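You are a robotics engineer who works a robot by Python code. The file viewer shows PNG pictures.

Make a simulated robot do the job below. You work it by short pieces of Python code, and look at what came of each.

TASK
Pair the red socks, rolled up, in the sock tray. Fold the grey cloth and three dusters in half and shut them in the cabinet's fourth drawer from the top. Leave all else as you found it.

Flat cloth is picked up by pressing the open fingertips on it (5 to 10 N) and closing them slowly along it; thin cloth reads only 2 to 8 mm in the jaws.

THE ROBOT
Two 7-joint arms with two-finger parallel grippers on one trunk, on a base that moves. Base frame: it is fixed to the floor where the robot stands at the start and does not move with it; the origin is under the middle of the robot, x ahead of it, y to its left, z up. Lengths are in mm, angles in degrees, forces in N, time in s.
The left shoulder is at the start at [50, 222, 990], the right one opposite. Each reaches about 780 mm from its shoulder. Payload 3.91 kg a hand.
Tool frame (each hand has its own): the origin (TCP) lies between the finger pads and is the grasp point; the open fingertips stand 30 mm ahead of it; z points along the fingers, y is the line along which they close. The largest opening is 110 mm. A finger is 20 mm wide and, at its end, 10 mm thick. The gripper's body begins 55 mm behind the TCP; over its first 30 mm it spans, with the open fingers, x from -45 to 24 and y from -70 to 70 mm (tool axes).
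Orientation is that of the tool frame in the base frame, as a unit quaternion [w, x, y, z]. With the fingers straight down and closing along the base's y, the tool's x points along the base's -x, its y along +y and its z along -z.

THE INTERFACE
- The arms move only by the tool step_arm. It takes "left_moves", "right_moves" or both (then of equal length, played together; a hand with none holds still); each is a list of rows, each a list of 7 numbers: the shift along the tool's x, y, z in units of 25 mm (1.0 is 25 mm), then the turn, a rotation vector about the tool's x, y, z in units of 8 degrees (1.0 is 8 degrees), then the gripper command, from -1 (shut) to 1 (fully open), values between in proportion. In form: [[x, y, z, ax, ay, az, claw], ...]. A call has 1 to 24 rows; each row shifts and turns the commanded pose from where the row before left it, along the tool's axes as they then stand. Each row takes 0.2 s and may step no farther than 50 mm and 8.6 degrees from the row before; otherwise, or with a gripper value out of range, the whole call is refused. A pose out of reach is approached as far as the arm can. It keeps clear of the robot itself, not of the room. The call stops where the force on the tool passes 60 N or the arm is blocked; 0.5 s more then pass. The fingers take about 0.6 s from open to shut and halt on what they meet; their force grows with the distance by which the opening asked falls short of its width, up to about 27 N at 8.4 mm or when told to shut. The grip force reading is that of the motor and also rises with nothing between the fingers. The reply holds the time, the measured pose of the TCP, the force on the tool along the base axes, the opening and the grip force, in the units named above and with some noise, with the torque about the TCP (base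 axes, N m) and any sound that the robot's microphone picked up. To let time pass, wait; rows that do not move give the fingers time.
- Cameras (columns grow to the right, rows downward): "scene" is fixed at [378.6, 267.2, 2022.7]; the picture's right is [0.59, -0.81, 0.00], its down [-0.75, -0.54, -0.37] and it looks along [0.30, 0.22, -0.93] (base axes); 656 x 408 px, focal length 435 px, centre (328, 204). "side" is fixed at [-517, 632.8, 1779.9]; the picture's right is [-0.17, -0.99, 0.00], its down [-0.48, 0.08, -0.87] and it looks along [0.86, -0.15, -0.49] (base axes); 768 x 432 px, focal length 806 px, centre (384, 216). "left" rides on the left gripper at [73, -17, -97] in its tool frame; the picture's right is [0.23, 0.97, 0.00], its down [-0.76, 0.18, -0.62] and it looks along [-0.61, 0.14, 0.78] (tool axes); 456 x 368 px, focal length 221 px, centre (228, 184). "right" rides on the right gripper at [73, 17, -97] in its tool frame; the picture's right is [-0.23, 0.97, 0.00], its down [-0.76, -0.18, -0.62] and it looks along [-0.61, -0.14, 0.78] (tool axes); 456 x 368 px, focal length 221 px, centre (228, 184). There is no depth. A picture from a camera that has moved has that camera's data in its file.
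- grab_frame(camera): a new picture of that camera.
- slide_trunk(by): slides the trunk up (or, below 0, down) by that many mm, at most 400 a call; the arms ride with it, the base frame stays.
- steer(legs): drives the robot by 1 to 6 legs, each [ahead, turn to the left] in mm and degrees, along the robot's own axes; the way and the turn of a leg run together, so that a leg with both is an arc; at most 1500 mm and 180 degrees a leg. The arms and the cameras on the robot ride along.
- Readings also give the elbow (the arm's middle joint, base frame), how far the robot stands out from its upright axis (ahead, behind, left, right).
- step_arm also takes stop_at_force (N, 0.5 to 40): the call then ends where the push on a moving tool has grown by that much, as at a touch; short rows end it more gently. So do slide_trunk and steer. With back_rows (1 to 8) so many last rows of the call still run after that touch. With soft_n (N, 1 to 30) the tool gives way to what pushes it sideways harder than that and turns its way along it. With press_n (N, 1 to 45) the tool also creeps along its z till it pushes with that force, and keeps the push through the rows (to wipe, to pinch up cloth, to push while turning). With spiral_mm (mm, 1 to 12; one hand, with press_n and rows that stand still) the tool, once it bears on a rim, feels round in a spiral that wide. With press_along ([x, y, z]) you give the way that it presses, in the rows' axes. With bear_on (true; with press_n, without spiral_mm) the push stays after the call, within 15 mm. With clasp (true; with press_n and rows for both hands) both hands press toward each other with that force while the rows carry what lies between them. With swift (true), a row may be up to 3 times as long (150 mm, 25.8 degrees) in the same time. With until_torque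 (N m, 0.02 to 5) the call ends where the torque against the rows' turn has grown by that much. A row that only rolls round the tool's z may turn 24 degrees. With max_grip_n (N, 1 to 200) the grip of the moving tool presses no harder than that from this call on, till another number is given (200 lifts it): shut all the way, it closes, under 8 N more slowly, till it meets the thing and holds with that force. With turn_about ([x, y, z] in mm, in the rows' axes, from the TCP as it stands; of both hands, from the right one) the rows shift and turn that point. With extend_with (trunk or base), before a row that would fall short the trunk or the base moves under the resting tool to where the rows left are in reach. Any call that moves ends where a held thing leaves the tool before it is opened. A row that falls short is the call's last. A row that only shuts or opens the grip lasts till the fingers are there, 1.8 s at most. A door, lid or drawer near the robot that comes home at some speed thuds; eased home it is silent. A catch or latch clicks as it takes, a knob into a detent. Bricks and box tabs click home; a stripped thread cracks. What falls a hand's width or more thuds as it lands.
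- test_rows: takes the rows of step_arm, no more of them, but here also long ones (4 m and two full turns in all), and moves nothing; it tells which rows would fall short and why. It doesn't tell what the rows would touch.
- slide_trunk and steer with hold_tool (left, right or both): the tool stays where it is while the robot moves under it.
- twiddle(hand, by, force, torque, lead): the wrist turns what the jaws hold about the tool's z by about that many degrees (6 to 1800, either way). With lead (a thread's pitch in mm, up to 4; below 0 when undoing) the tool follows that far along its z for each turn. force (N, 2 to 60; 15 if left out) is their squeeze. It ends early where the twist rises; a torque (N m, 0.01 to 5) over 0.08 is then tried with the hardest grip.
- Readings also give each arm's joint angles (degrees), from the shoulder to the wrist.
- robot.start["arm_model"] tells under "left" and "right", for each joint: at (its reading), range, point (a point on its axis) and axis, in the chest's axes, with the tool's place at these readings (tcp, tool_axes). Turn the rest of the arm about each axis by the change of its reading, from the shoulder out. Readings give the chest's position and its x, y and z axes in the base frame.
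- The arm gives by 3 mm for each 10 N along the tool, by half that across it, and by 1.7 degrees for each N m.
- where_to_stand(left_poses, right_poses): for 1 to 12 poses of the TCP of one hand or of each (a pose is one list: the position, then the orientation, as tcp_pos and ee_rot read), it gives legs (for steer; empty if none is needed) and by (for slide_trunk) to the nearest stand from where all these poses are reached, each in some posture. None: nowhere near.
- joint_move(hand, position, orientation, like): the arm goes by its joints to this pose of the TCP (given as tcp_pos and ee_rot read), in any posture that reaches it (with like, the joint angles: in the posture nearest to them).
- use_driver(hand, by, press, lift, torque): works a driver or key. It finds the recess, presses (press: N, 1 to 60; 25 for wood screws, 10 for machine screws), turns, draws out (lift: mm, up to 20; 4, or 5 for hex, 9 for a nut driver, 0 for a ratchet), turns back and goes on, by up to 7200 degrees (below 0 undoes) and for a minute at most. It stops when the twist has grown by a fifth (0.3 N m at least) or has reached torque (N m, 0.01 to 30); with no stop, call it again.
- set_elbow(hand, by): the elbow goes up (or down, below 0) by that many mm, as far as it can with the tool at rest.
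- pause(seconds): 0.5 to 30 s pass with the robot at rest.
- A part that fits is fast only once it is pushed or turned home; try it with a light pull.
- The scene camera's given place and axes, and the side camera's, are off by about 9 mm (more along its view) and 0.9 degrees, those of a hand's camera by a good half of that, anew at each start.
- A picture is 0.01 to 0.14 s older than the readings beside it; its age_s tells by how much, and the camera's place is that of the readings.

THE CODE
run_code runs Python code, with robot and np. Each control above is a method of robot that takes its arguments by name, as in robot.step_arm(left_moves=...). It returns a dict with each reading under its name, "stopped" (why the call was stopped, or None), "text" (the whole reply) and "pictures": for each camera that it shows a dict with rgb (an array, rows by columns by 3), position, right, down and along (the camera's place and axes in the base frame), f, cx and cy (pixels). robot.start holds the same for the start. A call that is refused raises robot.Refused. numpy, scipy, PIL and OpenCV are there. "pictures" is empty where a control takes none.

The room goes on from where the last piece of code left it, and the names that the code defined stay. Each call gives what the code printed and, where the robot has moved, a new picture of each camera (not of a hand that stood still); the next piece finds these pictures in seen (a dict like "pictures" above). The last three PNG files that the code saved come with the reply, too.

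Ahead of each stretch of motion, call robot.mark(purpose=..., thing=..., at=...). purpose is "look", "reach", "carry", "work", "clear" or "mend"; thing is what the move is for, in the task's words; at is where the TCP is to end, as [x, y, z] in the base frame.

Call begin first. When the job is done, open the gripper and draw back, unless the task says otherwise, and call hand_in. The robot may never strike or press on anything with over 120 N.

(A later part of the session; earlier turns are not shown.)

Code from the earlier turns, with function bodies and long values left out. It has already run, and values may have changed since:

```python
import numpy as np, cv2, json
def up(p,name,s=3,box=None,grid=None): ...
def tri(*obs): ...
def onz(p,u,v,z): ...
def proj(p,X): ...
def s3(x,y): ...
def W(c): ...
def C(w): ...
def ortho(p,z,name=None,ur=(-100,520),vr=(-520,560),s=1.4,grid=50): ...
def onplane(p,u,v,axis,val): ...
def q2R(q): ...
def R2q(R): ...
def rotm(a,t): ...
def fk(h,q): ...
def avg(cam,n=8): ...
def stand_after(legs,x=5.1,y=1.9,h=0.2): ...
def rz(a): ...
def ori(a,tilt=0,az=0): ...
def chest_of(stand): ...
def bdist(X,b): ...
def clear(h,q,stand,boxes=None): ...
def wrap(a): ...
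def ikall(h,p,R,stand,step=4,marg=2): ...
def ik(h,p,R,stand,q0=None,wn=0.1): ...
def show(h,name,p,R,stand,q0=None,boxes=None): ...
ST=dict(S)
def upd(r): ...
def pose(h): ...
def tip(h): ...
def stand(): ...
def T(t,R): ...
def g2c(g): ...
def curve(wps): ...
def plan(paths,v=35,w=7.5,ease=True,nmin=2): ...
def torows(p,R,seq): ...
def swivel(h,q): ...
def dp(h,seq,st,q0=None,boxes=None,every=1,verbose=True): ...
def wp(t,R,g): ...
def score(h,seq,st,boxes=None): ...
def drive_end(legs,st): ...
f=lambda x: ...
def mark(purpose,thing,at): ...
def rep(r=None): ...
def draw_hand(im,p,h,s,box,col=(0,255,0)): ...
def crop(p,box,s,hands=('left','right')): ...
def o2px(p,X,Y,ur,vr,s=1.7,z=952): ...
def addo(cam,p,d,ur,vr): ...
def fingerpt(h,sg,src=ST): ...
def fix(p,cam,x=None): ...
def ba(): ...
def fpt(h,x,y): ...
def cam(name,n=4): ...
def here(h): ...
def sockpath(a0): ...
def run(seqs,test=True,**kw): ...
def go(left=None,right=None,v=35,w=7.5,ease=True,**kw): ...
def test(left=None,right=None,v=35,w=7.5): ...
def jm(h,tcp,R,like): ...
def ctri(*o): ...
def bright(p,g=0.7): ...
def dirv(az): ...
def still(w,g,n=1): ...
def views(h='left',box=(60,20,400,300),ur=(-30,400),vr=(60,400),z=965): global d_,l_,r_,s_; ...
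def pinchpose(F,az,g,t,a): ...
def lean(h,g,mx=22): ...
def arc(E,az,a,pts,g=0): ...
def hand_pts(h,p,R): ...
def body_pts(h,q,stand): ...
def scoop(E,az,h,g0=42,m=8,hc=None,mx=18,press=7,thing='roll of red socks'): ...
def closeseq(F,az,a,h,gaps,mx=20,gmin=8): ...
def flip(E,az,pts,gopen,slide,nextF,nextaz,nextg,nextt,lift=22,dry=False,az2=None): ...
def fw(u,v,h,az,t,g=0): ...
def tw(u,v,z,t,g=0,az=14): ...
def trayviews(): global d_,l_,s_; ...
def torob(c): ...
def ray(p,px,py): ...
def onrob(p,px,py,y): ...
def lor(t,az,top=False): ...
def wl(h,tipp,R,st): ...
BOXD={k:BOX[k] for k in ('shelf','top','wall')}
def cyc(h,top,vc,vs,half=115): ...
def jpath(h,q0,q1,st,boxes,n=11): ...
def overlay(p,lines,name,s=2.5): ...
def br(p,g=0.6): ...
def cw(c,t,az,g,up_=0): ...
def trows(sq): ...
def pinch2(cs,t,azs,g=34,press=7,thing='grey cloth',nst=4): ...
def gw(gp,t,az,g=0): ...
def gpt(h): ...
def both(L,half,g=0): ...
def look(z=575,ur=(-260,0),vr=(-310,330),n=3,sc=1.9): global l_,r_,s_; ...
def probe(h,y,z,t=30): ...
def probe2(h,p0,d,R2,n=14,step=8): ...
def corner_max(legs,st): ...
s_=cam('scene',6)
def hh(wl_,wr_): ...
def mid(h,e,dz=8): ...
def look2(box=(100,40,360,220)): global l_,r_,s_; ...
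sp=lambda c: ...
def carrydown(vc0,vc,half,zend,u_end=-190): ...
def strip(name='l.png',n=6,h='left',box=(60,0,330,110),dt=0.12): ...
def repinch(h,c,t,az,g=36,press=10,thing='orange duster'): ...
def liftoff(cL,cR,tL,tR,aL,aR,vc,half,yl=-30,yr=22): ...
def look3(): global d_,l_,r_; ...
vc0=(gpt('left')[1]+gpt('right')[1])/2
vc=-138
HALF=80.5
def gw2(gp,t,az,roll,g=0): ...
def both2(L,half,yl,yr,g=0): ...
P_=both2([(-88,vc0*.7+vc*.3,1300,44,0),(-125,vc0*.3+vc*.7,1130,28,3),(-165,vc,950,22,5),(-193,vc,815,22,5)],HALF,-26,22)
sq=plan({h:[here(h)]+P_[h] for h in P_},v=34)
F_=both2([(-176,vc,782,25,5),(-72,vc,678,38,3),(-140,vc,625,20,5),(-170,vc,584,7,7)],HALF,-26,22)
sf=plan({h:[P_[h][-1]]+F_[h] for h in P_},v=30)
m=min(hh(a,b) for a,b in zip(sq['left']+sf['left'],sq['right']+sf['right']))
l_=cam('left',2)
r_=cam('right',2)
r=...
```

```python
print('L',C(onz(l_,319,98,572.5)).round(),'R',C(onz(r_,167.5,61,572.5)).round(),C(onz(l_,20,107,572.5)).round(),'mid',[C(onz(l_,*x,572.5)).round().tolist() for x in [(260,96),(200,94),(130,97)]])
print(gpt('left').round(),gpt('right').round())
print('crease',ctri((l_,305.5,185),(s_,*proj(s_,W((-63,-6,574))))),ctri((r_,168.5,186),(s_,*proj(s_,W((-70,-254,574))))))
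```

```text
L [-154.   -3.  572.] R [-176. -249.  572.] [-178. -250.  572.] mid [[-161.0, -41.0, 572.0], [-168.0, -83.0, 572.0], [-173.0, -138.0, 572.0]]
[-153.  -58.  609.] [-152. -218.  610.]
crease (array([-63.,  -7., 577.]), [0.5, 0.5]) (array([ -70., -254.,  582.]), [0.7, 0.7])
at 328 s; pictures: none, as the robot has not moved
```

```python
def pth(L,yaw,s): return [gw2(x[:3],x[3],yaw,-s*x[4]) for x in L]
PL=pth([(-112,-57,642,30,4),(-62,-56,655,43,3),(-98,-56,630,32,4),(-129,-56,602,16,6)],-24,1)
PR=pth([(-118,-217,642,29,4),(-80,-216,661,39,3),(-118,-215,636,30,4),(-152,-215,603,14,6)],26,-1)
sq=plan({'left':[here('left')]+PL,'right':[here('right')]+PR},v=18)
for h in sq: dp(h,sq[h],stand(),np.array(ST[h+'_joint angles']),BOXD,verbose=False)
m=min(hh(a,b) for a,b in zip(sq['left'],sq['right']));print('hh',m)
ok=min(min(clear(h,ik(h,w[0],w[1],stand()),stand(),{'h':BOXD['handles']}).values()) for h in sq for w in sq[h]);print(ok)
if m>12 and ok>9:
    r=run(sq);look(z=574)
```

```text
max joint step 8.0 min clear {'shelf': (562, 0), 'top': (51, 5), 'wall': (523, 5), 'handles': (19, 5), 'blue': (428, 0), 'dfront': (30, 6), 'dL': (274, 5), 'dR': (177, 10), 'dfloor': (98, 10)}
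max joint step 11.0 min clear {'shelf': (470, 0), 'top': (61, 5), 'wall': (533, 5), 'handles': (30, 5), 'blue': (110, 6), 'dfront': (32, 10), 'dL': (463, 10), 'dR': (34, 10), 'dfloor': (101, 10)}
hh 31
19
stopped: None | t 330.9 | sound None
["left joints allow a turn about the tool's z of: [220.0, -200.0]", "right joints allow a turn about the tool's z of: [150.0, -270.0]"]
l tip [-121.8, -59.1, 604.3] z [0.26, -0.21, -0.94] y [0.41, 0.91, -0.09] F [0.1, -1.2, 2.4] gap 2.7 6.0 q [51, 19, -120, 55, 68, -17, 29] el [-308, 93, 1047]
r tip [-144.2, -212.3, 604.8] z [0.21, 0.21, -0.96] y [-0.44, 0.89, 0.1] F [0.9, 0.2, 2.0] gap 2.4 27.1 q [48, 7, -120, 58, 42, -31, 74] el [-233, -444, 1031]
stand [-529.5, -244.8, 8.0, 1235.5]
at 331 s; pictures: scene, right, left, side, o.png, l.png, r.png
```

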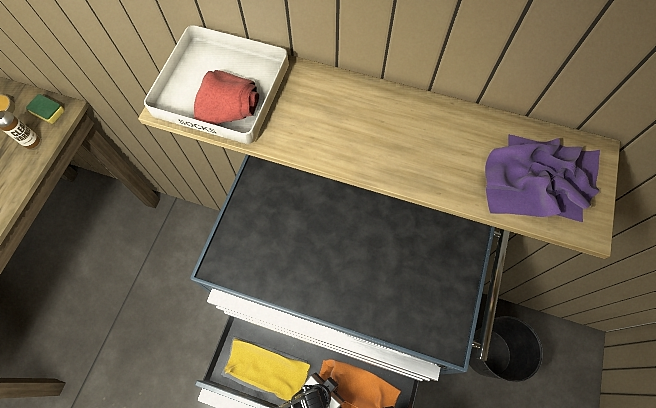

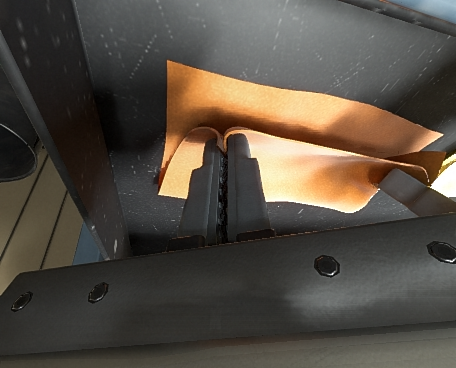

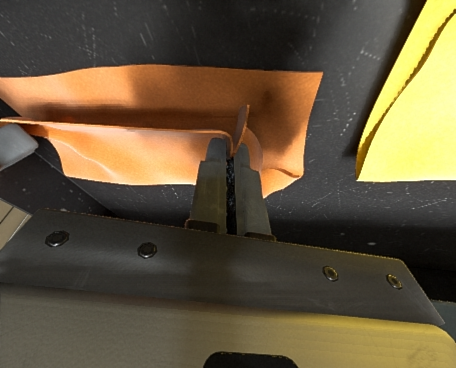

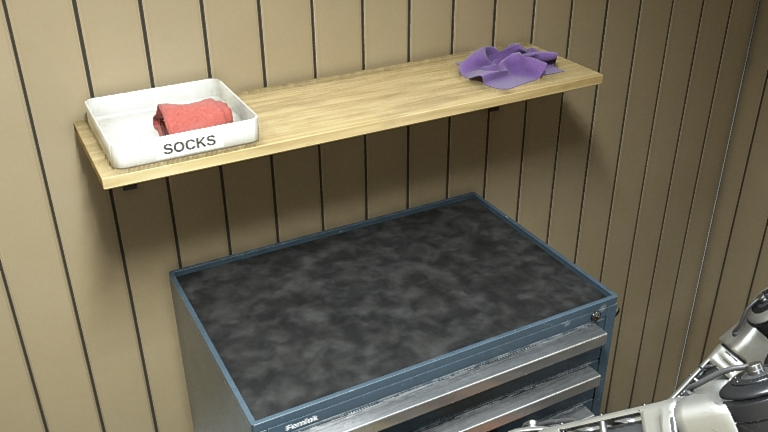

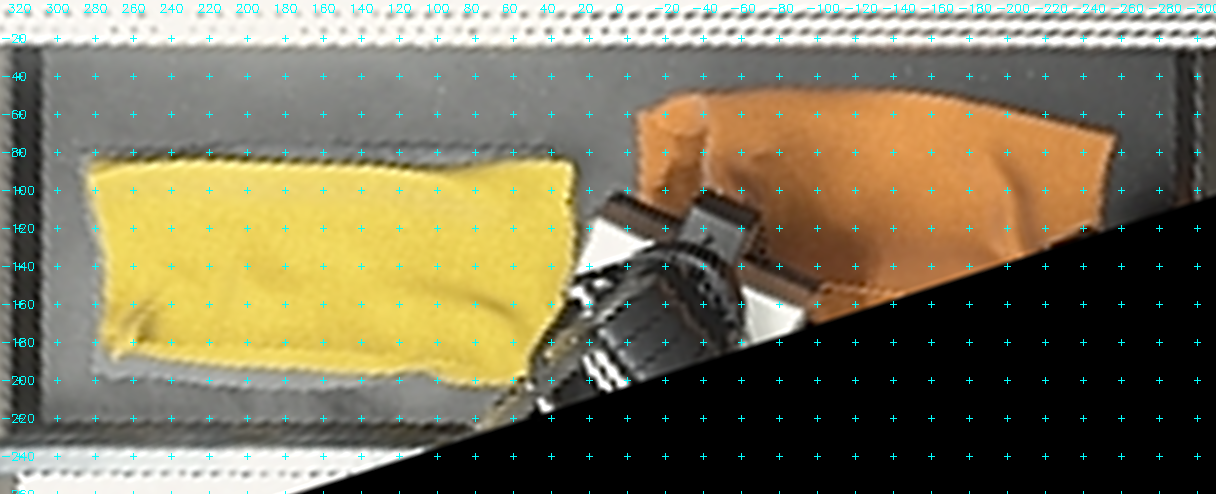

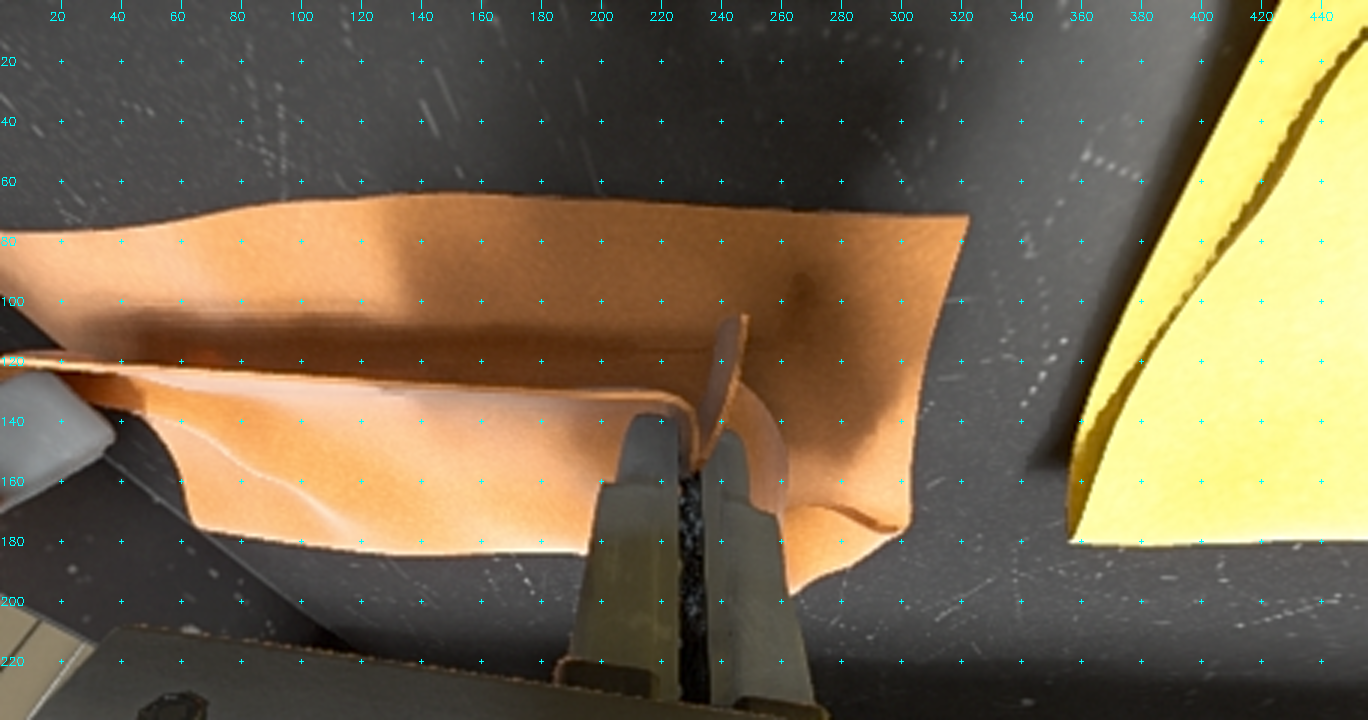

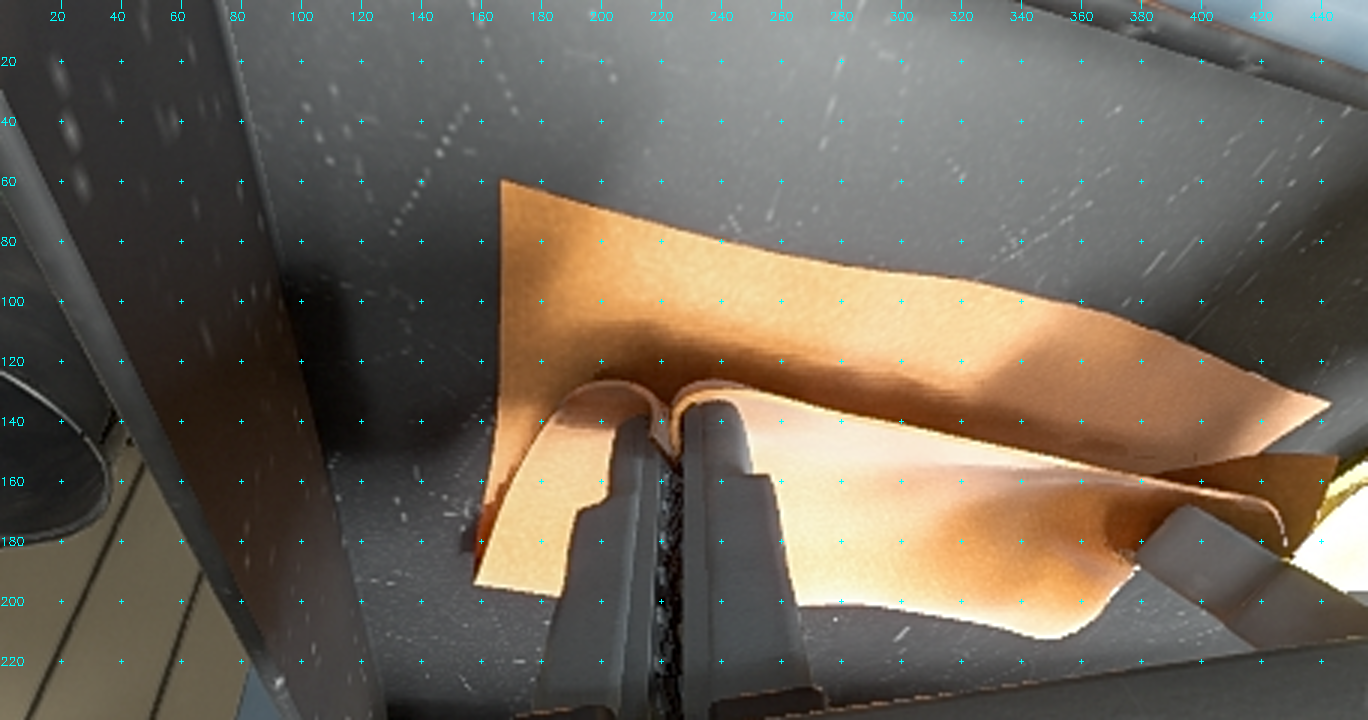

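```python
print(ctri((l_,247,105),(r_,445,152)),C(onz(l_,322,72,572.5)).round(),C(onz(r_,166.5,60,572.5)).round())
r=go(left=pth([(-138,-53,594,11,7),(-140,-52,583,8,7)],-16,1),right=pth([(-160,-213,594,10,7),(-162,-212,583,7,7)],24,-1),v=12)
mark('clear','orange duster',(-150,-138,720))
r=run({h:still(here(h),30,1) for h in('left','right')})
PL=[(w[0],w[1],32) for w in pth([(-142,-51,625,9,7),(-150,-50,720,14,4)],-22,1)];PR=[(w[0],w[1],32) for w in pth([(-160,-213,625,8,7),(-152,-222,720,14,4)],24,-1)]
r=go(left=PL,right=PR,v=32)
look(z=576)
```

```text
(array([-157.,  -42.,  604.]), [0.1, 0.1]) [-153.   -3.  572.] [-177. -249.  572.]
stopped: None | t 332.2 | sound None
["left joints allow a turn about the tool's z of: [180.0, -160.0]", "right joints allow a turn about the tool's z of: [150.0, -240.0]"]
l tip [-132.8, -54.5, 585.2] z [0.13, -0.16, -0.98] y [0.28, 0.95, -0.12] F [-1.1, 0.2, 2.7] gap 2.7 6.7 q [48, 15, -115, 44, 85, -26, 16] el [-311, 68, 1032]
r tip [-155.6, -208.2, 584.9] z [0.11, 0.17, -0.98] y [-0.41, 0.9, 0.11] F [1.4, 1.0, 2.6] gap 2.4 26.8 q [46, 1, -120, 46, 61, -30, 58] el [-245, -419, 1022]
stand [-529.8, -244.8, 8.0, 1235.5]
stopped: None | t 332.8 | sound None
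["left joints allow a turn about the tool's z of: [180.0, -160.0]", "right joints allow a turn about the tool's z of: [150.0, -240.0]"]
l tip [-132.8, -54.1, 584.9] z [0.13, -0.16, -0.98] y [0.27, 0.95, -0.12] F [-1.2, 1.2, 1.7] gap 29.6 0.1 q [47, 15, -115, 44, 86, -26, 15] el [-312, 68, 1031]
r tip [-155.2, -209.4, 584.9] z [0.11, 0.17, -0.98] y [-0.41, 0.9, 0.11] F [0.9, 1.3, 1.3] gap 30.3 0.0 q [46, 2, -120, 47, 61, -30, 58] el [-245, -420, 1022]
stand [-529.7, -244.7, 8.0, 1235.5]
stopped: None | t 335.0 | sound None
["left joints allow a turn about the tool's z of: [250.0, -190.0]", "right joints allow a turn about the tool's z of: [150.0, -280.0]"]
l tip [-142.3, -53.6, 722.1] z [0.23, -0.16, -0.96] y [0.37, 0.93, -0.06] F [-0.8, -1.5, 1.3] gap 32.6 0.1 q [66, 35, -119, 91, 51, -37, 51] el [-305, 167, 1123]
r tip [-145.2, -218.8, 721.1] z [0.22, 0.17, -0.96] y [-0.4, 0.91, 0.06] F [1.9, 0.5, 1.4] gap 30.3 0.1 q [64, 17, -120, 89, 42, -49, 85] el [-185, -490, 1101]
stand [-529.6, -244.8, 8.0, 1234.8]
at 335 s; pictures: scene, right, left, side, o.png, l.png, r.png
```

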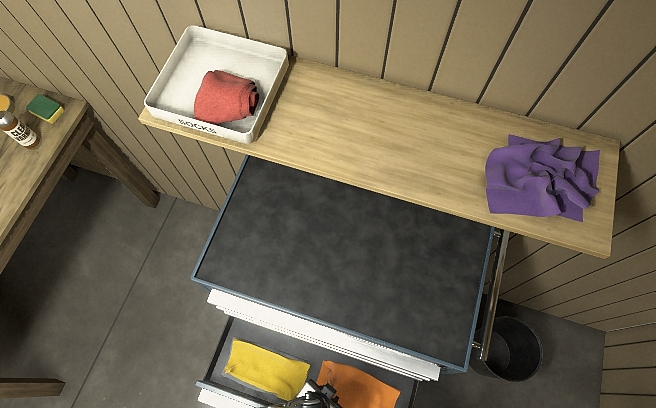

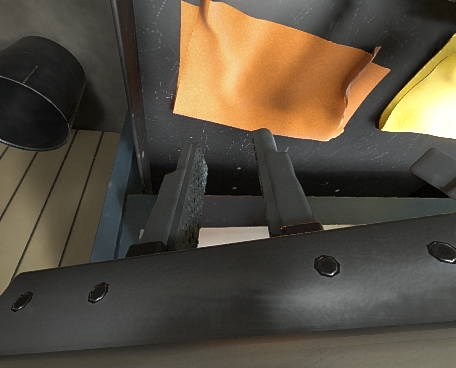

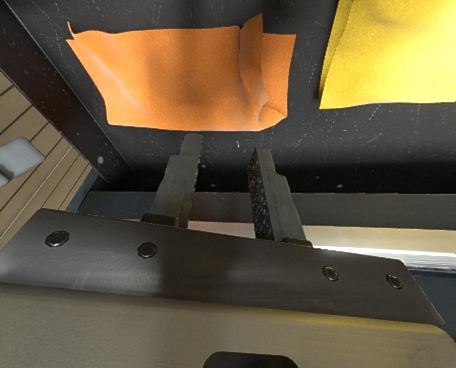

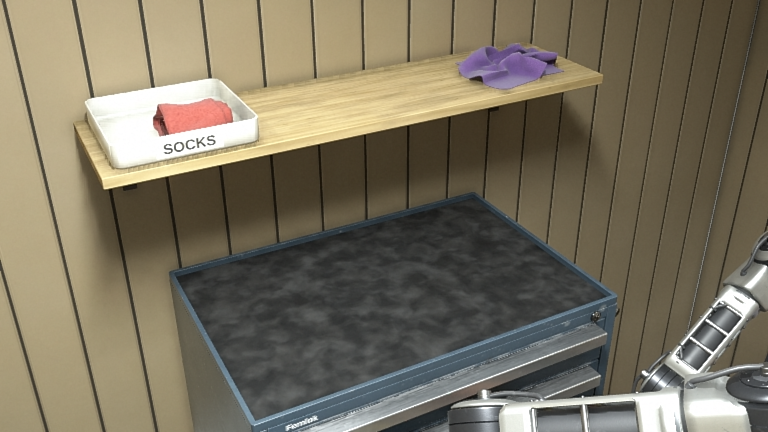

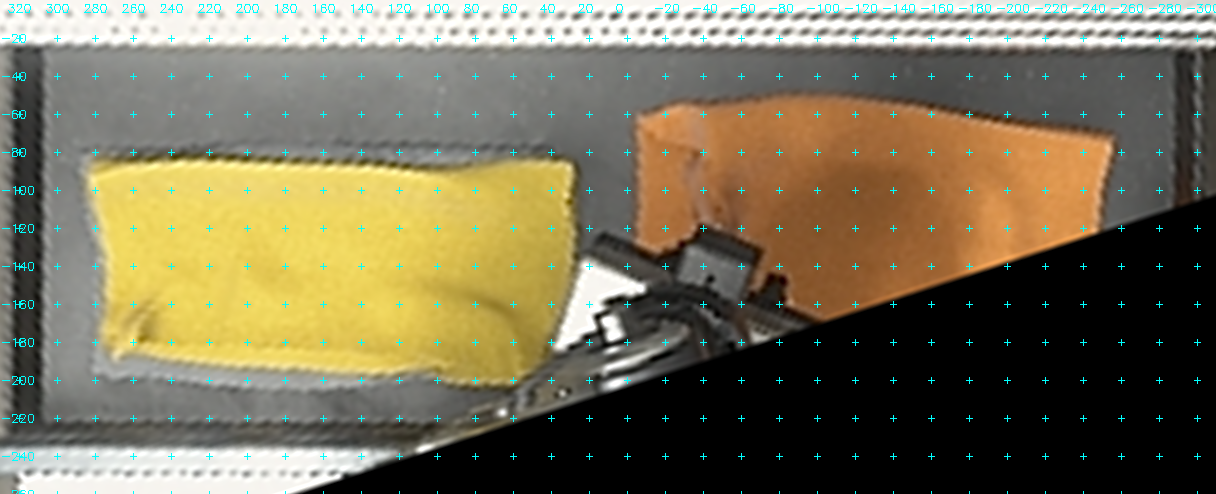

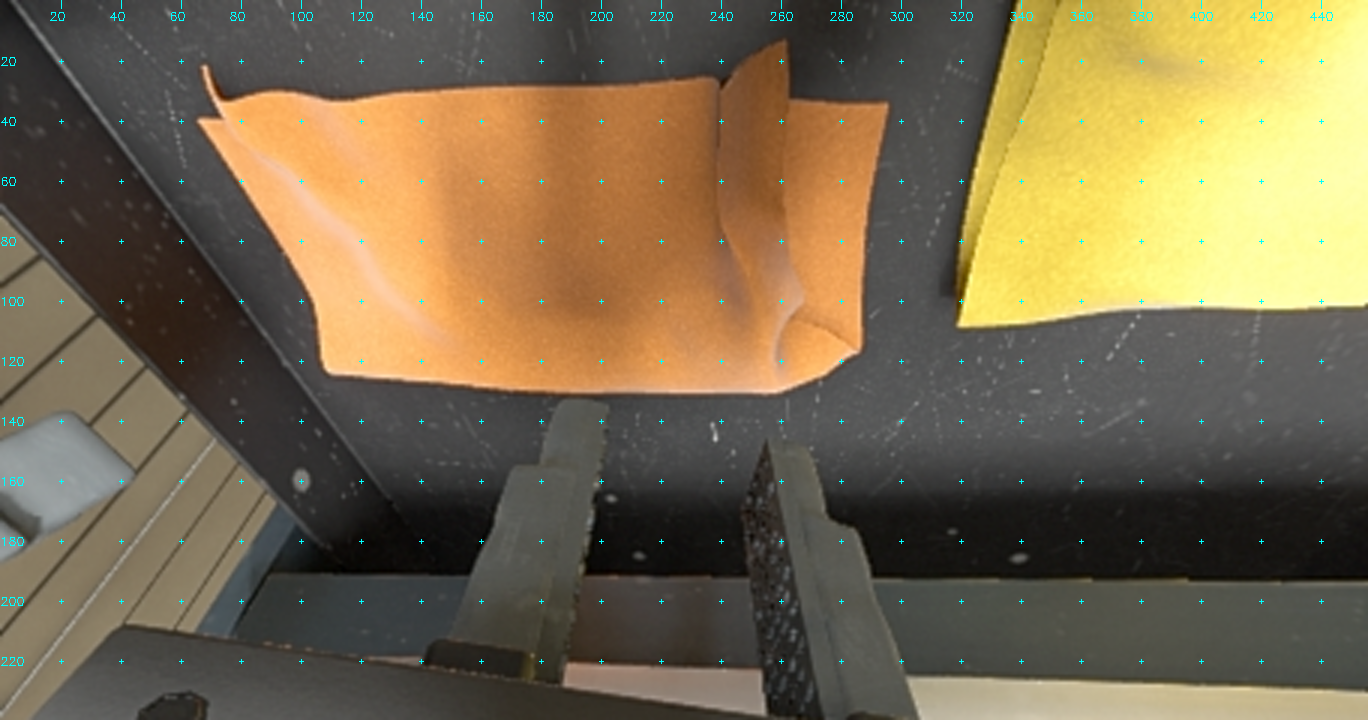

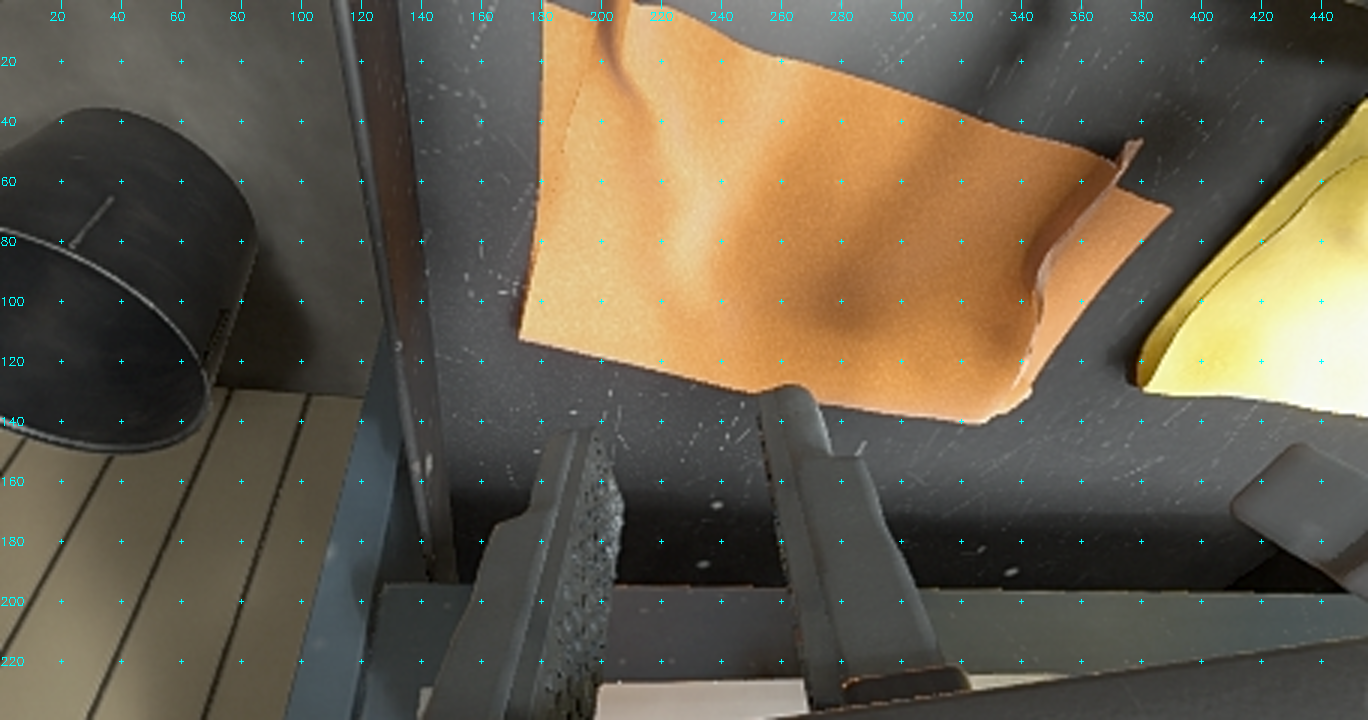

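```python
l_=cam('left',8);r_=cam('right',8)
up(br(l_,.9),'l.png',9,box=(200,0,310,135),grid=10);up(br(r_,.9),'r.png',9,box=(300,30,410,150),grid=10)
print('top corner',ctri((l_,262,12),(r_,379,46)),'lower',ctri((l_,295.5,33),(r_,390,69)))
print('ridge end',ctri((l_,238,26),(r_,372,54)),'crease',ctri((l_,286,116),(r_,343,131)))
print('right top',C(onz(l_,67.5,21,580)).round(),C(onz(l_,67.5,21,590)).round(),'lower',C(onz(l_,66,39,573)).round())
```

```text
top corner (array([-174.,  -34.,  570.]), [1.3, 1.3]) lower (array([-154.,   -3.,  573.]), [1.0, 1.0])
ridge end (array([-172.,  -55.,  592.]), [1.6, 1.6]) crease (array([-63.,  -8., 577.]), [0.4, 0.4])
right top [-196. -228.  580.] [-198. -219.  590.] lower [-179. -249.  573.]
at 335 s; pictures: l.png, r.png
```

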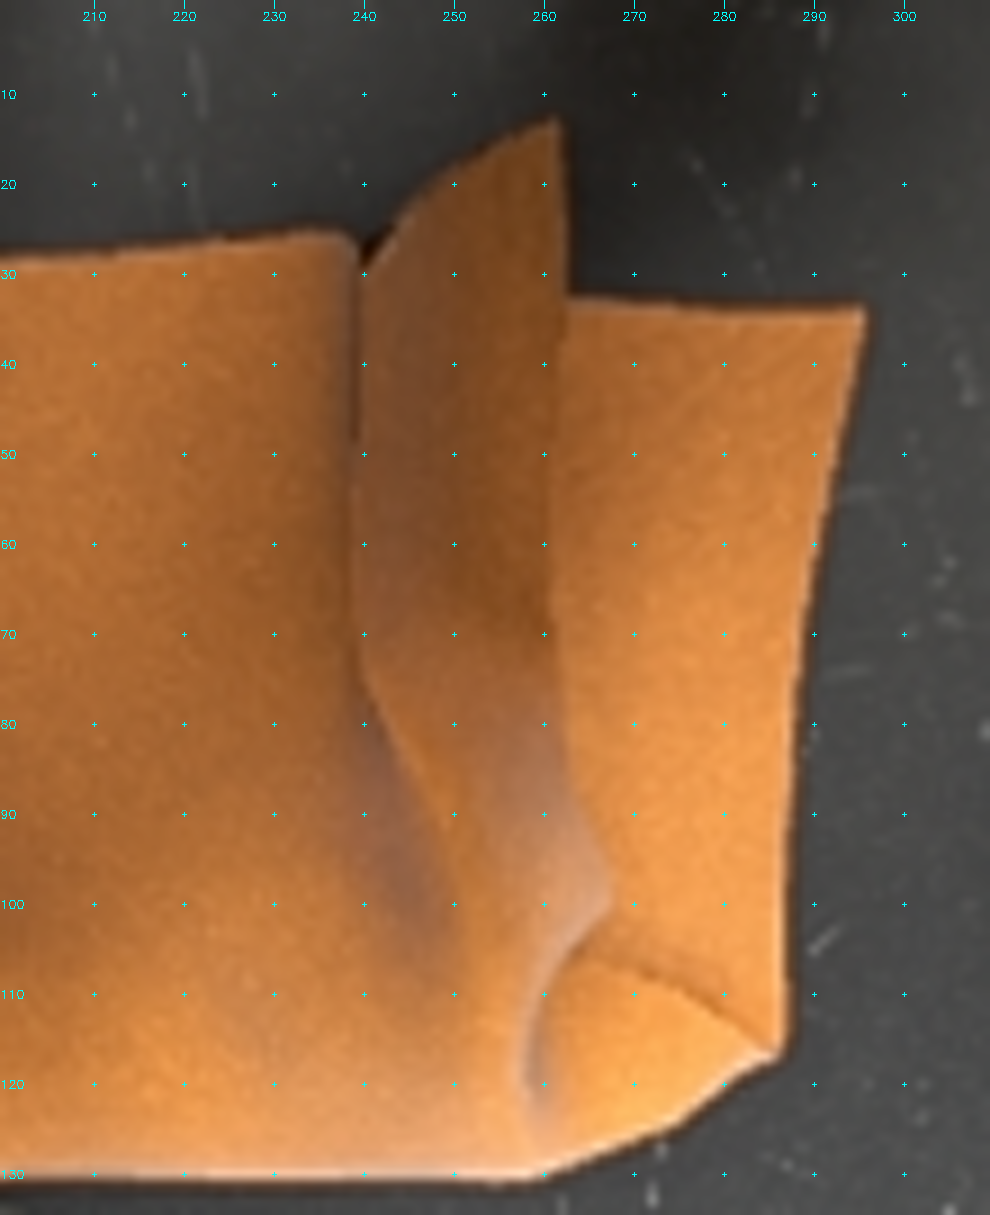

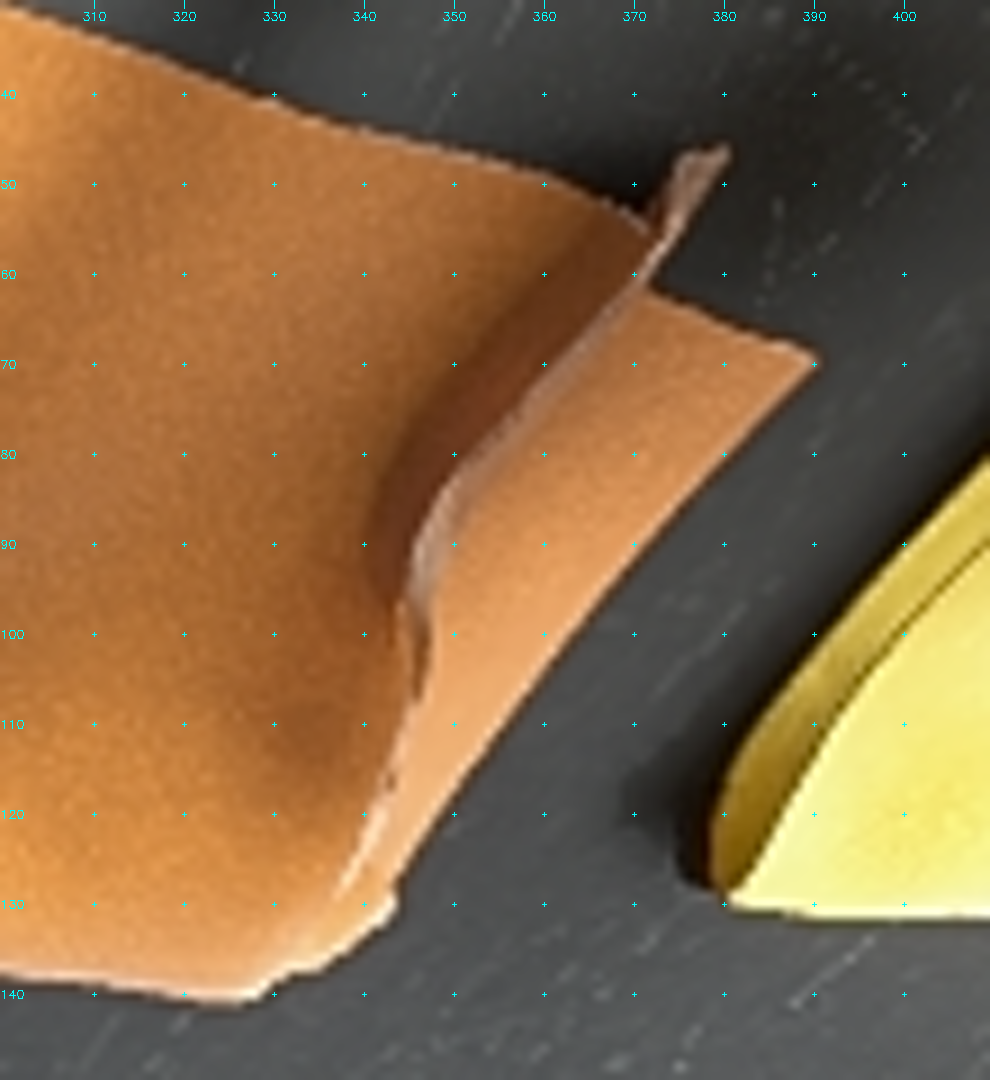

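```python
def tipw(c,t,yaw,g=0):
    R=ori(yaw+90,t,yaw);return wp(np.array(c,float),R,g)
a_=tipw((-168,-38,612),-4,-8);b_=tipw((-190,-228,612),-4,8)
print(hh(a_,b_))
for h,w in (('left',tipw((-166,-8,573),-4,-8)),('right',tipw((-192,-228,573),-4,8)),('right',tipw((-184,-250,573),-4,8))): show(h,'',w[0],w[1],stand(),np.array(ST[h+'_joint angles']),BOXD)
mark('mend','orange duster',tipw((-168,-38,573),-4,-8)[0])
r=go(left=[a_],right=[b_],v=28)
l_=cam('left',4);r_=cam('right',4);up(br(l_,.9),'l.png',4,box=(100,20,380,220),grid=20);up(br(r_,.9),'r.png',4,box=(100,20,380,220),grid=20)
```

```text
43
l  [44, 12, -108, 35, 81, -43, 18] e 0 elbow [-318, 55, 1019] {'dfront': 23}
r  [40, -3, -108, 37, 67, -47, 56] e 0 elbow [-269, -399, 1004] {'dfront': 6, 'dR': 14}
r  [41, 1, -109, 40, 68, -46, 56] e 0 elbow [-261, -419, 1007] {'dfront': 7, 'dR': 14}
stopped: None | t 336.7 | sound None
["left joints allow a turn about the tool's z of: [200.0, -140.0]", "right joints allow a turn about the tool's z of: [110.0, -240.0]"]
l tip [-168.6, -37.6, 611.6] z [-0.07, 0.01, -1.0] y [0.14, 0.99, -0.0] F [-0.6, -0.8, 1.0] gap 0.0 21.0 q [53, 16, -118, 54, 79, -44, 35] el [-296, 79, 1053]
r tip [-190.6, -227.0, 611.8] z [-0.07, -0.01, -1.0] y [-0.14, 0.99, 0.0] F [-0.0, 0.9, 0.8] gap 0.0 21.4 q [48, 3, -115, 53, 69, -49, 67] el [-234, -424, 1031]
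stand [-529.7, -244.6, 8.0, 1235.9]
at 337 s; pictures: scene, right, left, side, l.png, r.png
```

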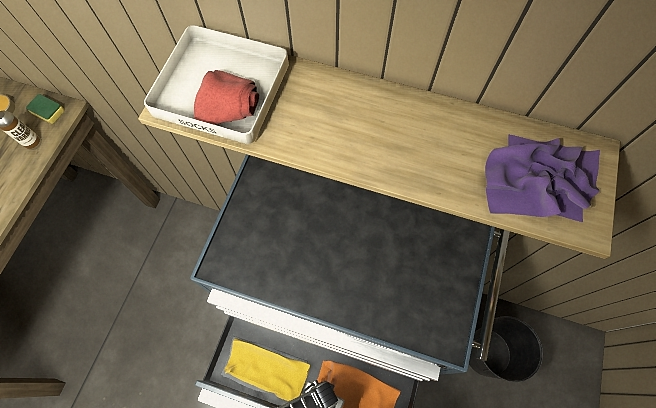

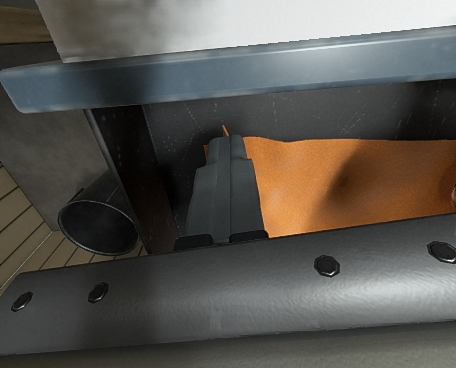

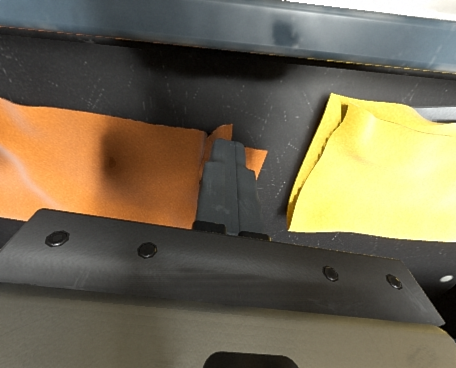

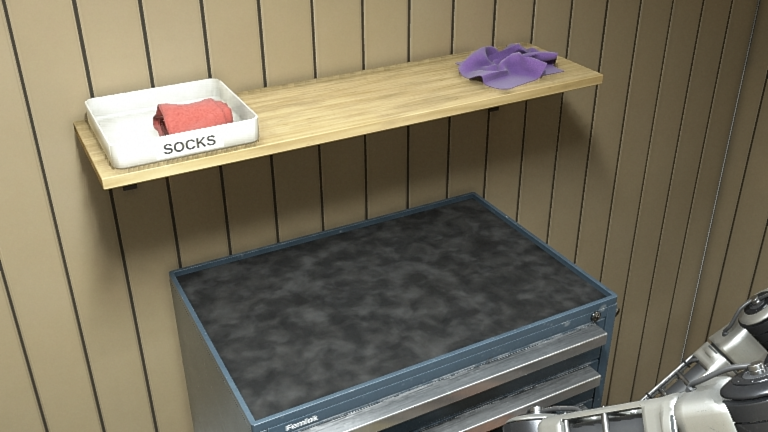

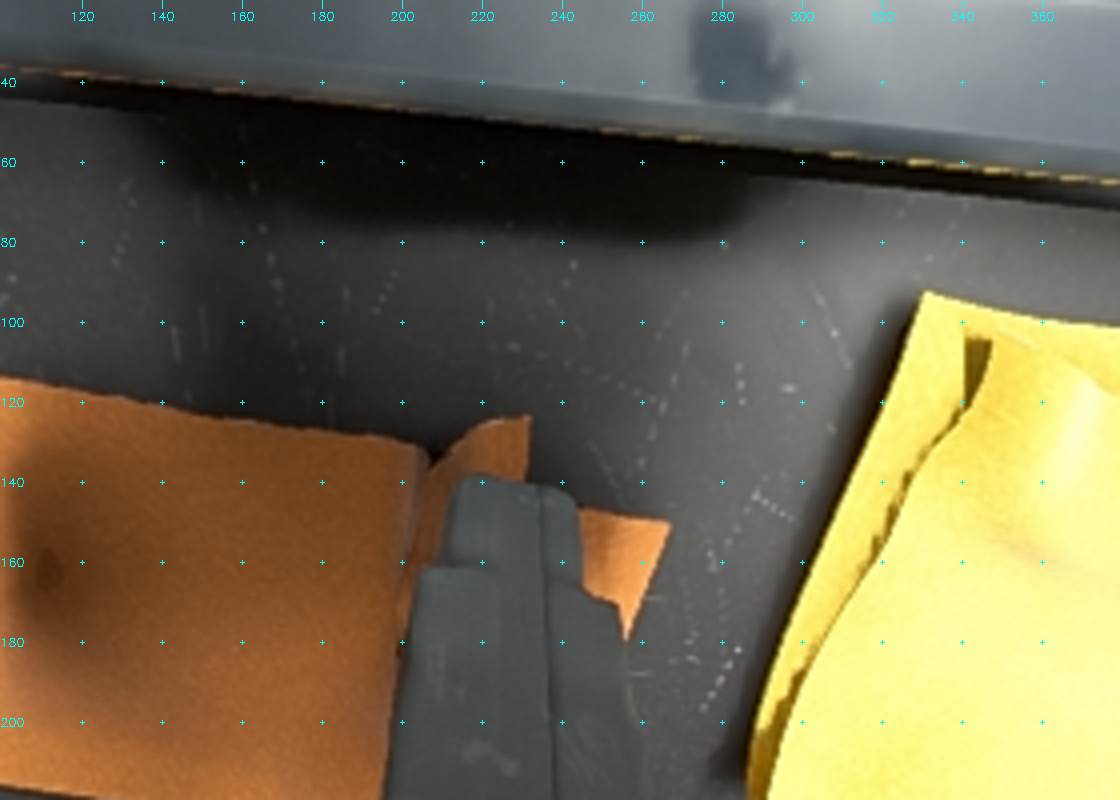

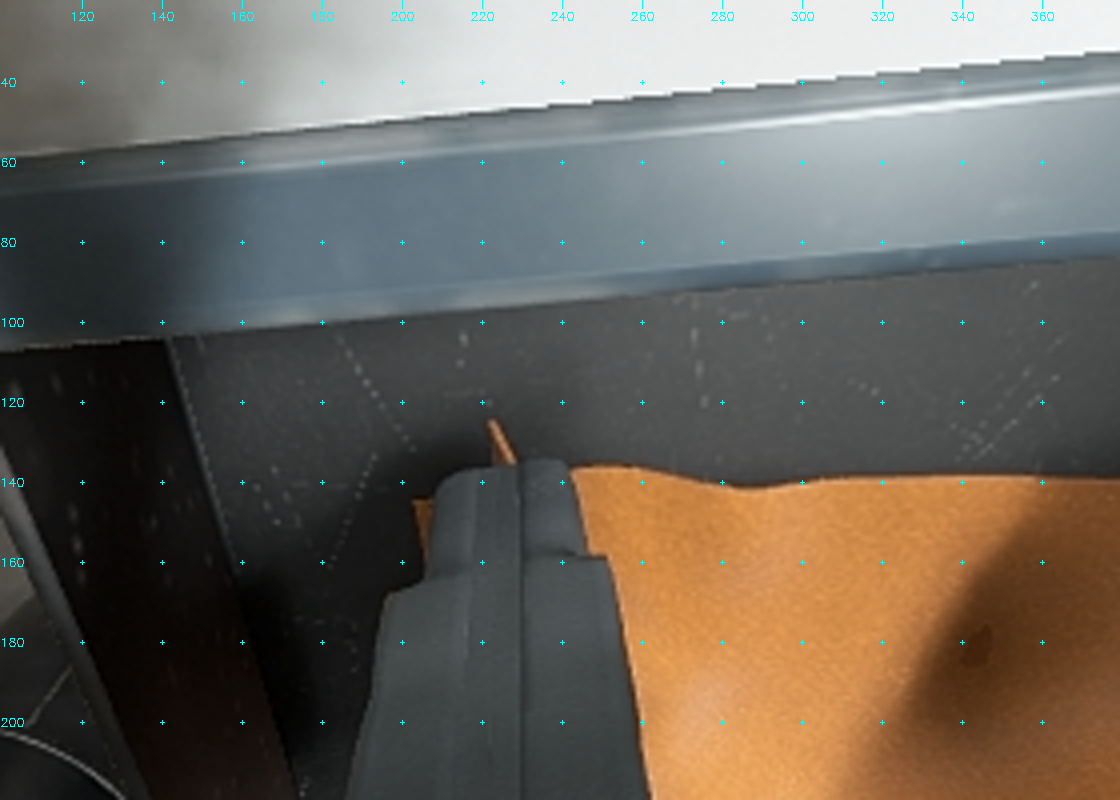

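```python
print([C(onz(l_,231.5,123.5,z)).round().tolist() for z in (572,578)],[C(onz(r_,222,124,z)).round().tolist() for z in (572,578,585)])
rF=r_;lF=l_
E=tipw((-168,-37,575),-4,-8)
r=go(left=[E],v=12)
R=E[1];pa=[float(x) for x in R.T@np.array([0,0,-1.])]
r=robot.step_arm(left_moves=[[0,0,0,0,0,0,-1]]*4,press_n=6.5,press_along=pa);rep(r)
d=R.T@np.array([0.6,5.5,0])/25
r=robot.step_arm(left_moves=[[float(d[0]),float(d[1]),float(d[2]),0,0,0,-1]]*6,press_n=6.5,press_along=pa);rep(r)
l_=cam('left',4);r_=cam('right',4);up(br(l_,.9),'l.png',4,box=(60,60,340,240),grid=20);up(br(r_,.9),'r.png',4,box=(176,60,456,240),grid=20)
```

```text
[[-175.0, -34.0, 572.0], [-177.0, -35.0, 578.0]] [[-194.0, -232.0, 572.0], [-196.0, -232.0, 578.0], [-198.0, -231.0, 585.0]]
stopped: None | t 338.1 | sound None
["left joints allow a turn about the tool's z of: [190.0, -150.0]"]
l tip [-168.2, -36.9, 575.5] z [-0.07, 0.02, -1.0] y [0.14, 0.99, 0.0] F [0.2, -1.5, 2.8] gap 0.0 21.9 q [46, 9, -114, 36, 84, -42, 23] el [-310, 39, 1023]
r tip [-190.4, -227.1, 612.0] z [-0.07, -0.01, -1.0] y [-0.14, 0.99, 0.0] F [0.2, 0.7, 0.6] gap 0.0 20.8 q [48, 3, -115, 53, 69, -49, 67] el [-234, -424, 1032]
stand [-529.7, -244.7, 8.0, 1235.9]
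stopped: None | t 339.3 | sound None
["left joints allow a turn about the tool's z of: [190.0, -150.0]"]
l tip [-167.6, -36.8, 574.8] z [-0.07, 0.01, -1.0] y [0.14, 0.99, 0.0] F [0.7, -1.6, 5.1] gap 0.0 21.4 q [46, 9, -114, 36, 84, -42, 23] el [-310, 38, 1022]
r tip [-190.6, -227.1, 611.8] z [-0.07, -0.01, -1.0] y [-0.14, 0.99, 0.0] F [0.2, 0.7, 0.6] gap 0.0 21.1 q [48, 3, -115, 53, 69, -49, 67] el [-234, -424, 1031]
stand [-529.8, -244.8, 8.0, 1235.8]
stopped: None | t 341.0 | sound None
["left joints allow a turn about the tool's z of: [190.0, -150.0]"]
l tip [-164.6, -4.2, 574.8] z [-0.07, 0.01, -1.0] y [0.14, 0.99, 0.0] F [-0.7, -0.5, 6.3] gap 0.0 21.5 q [45, 12, -111, 34, 85, -42, 17] el [-315, 53, 1023]
r tip [-190.6, -227.1, 612.1] z [-0.07, -0.01, -1.0] y [-0.14, 0.99, 0.0] F [0.2, 0.6, 0.6] gap 0.0 20.9 q [48, 3, -115, 53, 69, -49, 67] el [-234, -424, 1031]
stand [-529.9, -244.9, 8.0, 1235.8]
at 341 s; pictures: scene, left, side, l.png, r.png
```

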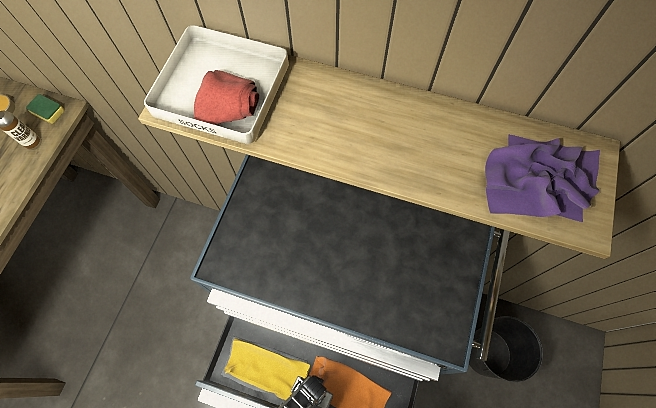

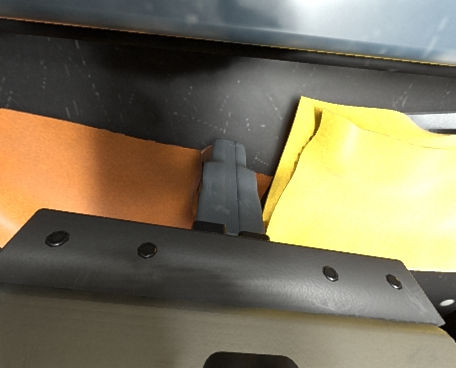

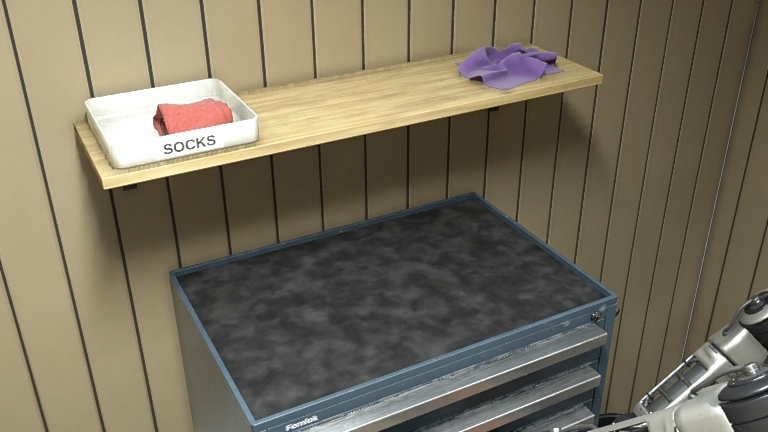

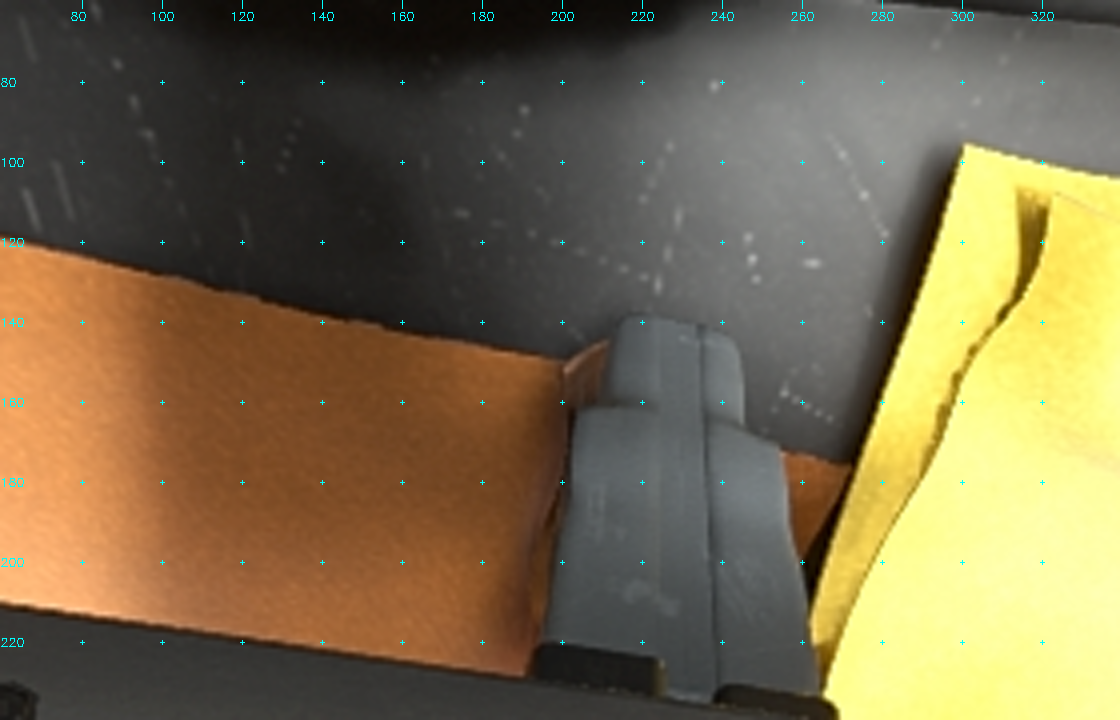

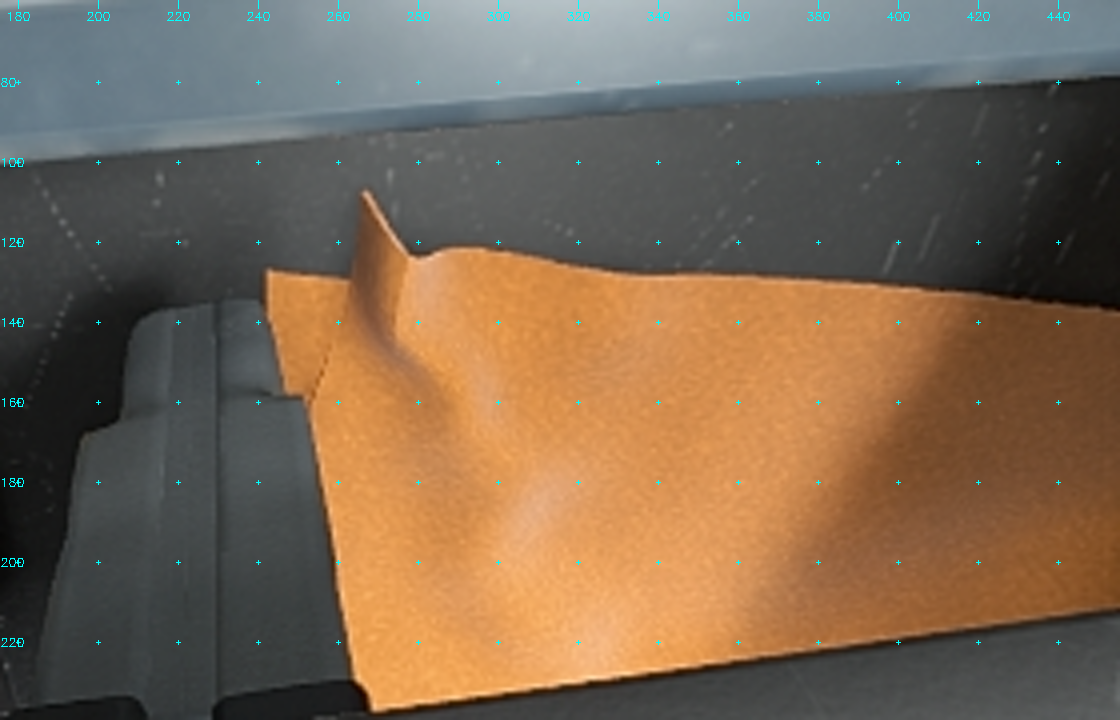

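```python
print('R top',C(onz(r_,266.5,107,575)).round(1),'apex',[C(onz(r_,278,124,z)).round().tolist() for z in (582,588,594)],'leg base',C(onz(r_,263.5,129,574)).round(),'lower',C(onz(r_,242,127,573)).round())
print('L lower edge',C(onz(l_,255,172,573)).round(),C(onz(l_,272,176,573)).round(),'apex',[C(onz(l_,200.5,151,z)).round().tolist() for z in (580,586,592)])
s_=cam('scene',4);ortho(br(s_,.8),576,'o.png',(-230,-20),(-300,100),3,grid=20)
```

```text
R top [-204.4 -200.   575. ] apex [[-194.0, -193.0, 582.0], [-196.0, -194.0, 588.0], [-199.0, -195.0, 594.0]] leg base [-188. -202.  574.] lower [-191. -218.  573.]
L lower edge [-151.   16.  573.] [-148.   29.  573.] apex [[-168.0, -22.0, 580.0], [-171.0, -21.0, 586.0], [-174.0, -21.0, 592.0]]
at 341 s; pictures: o.png
```

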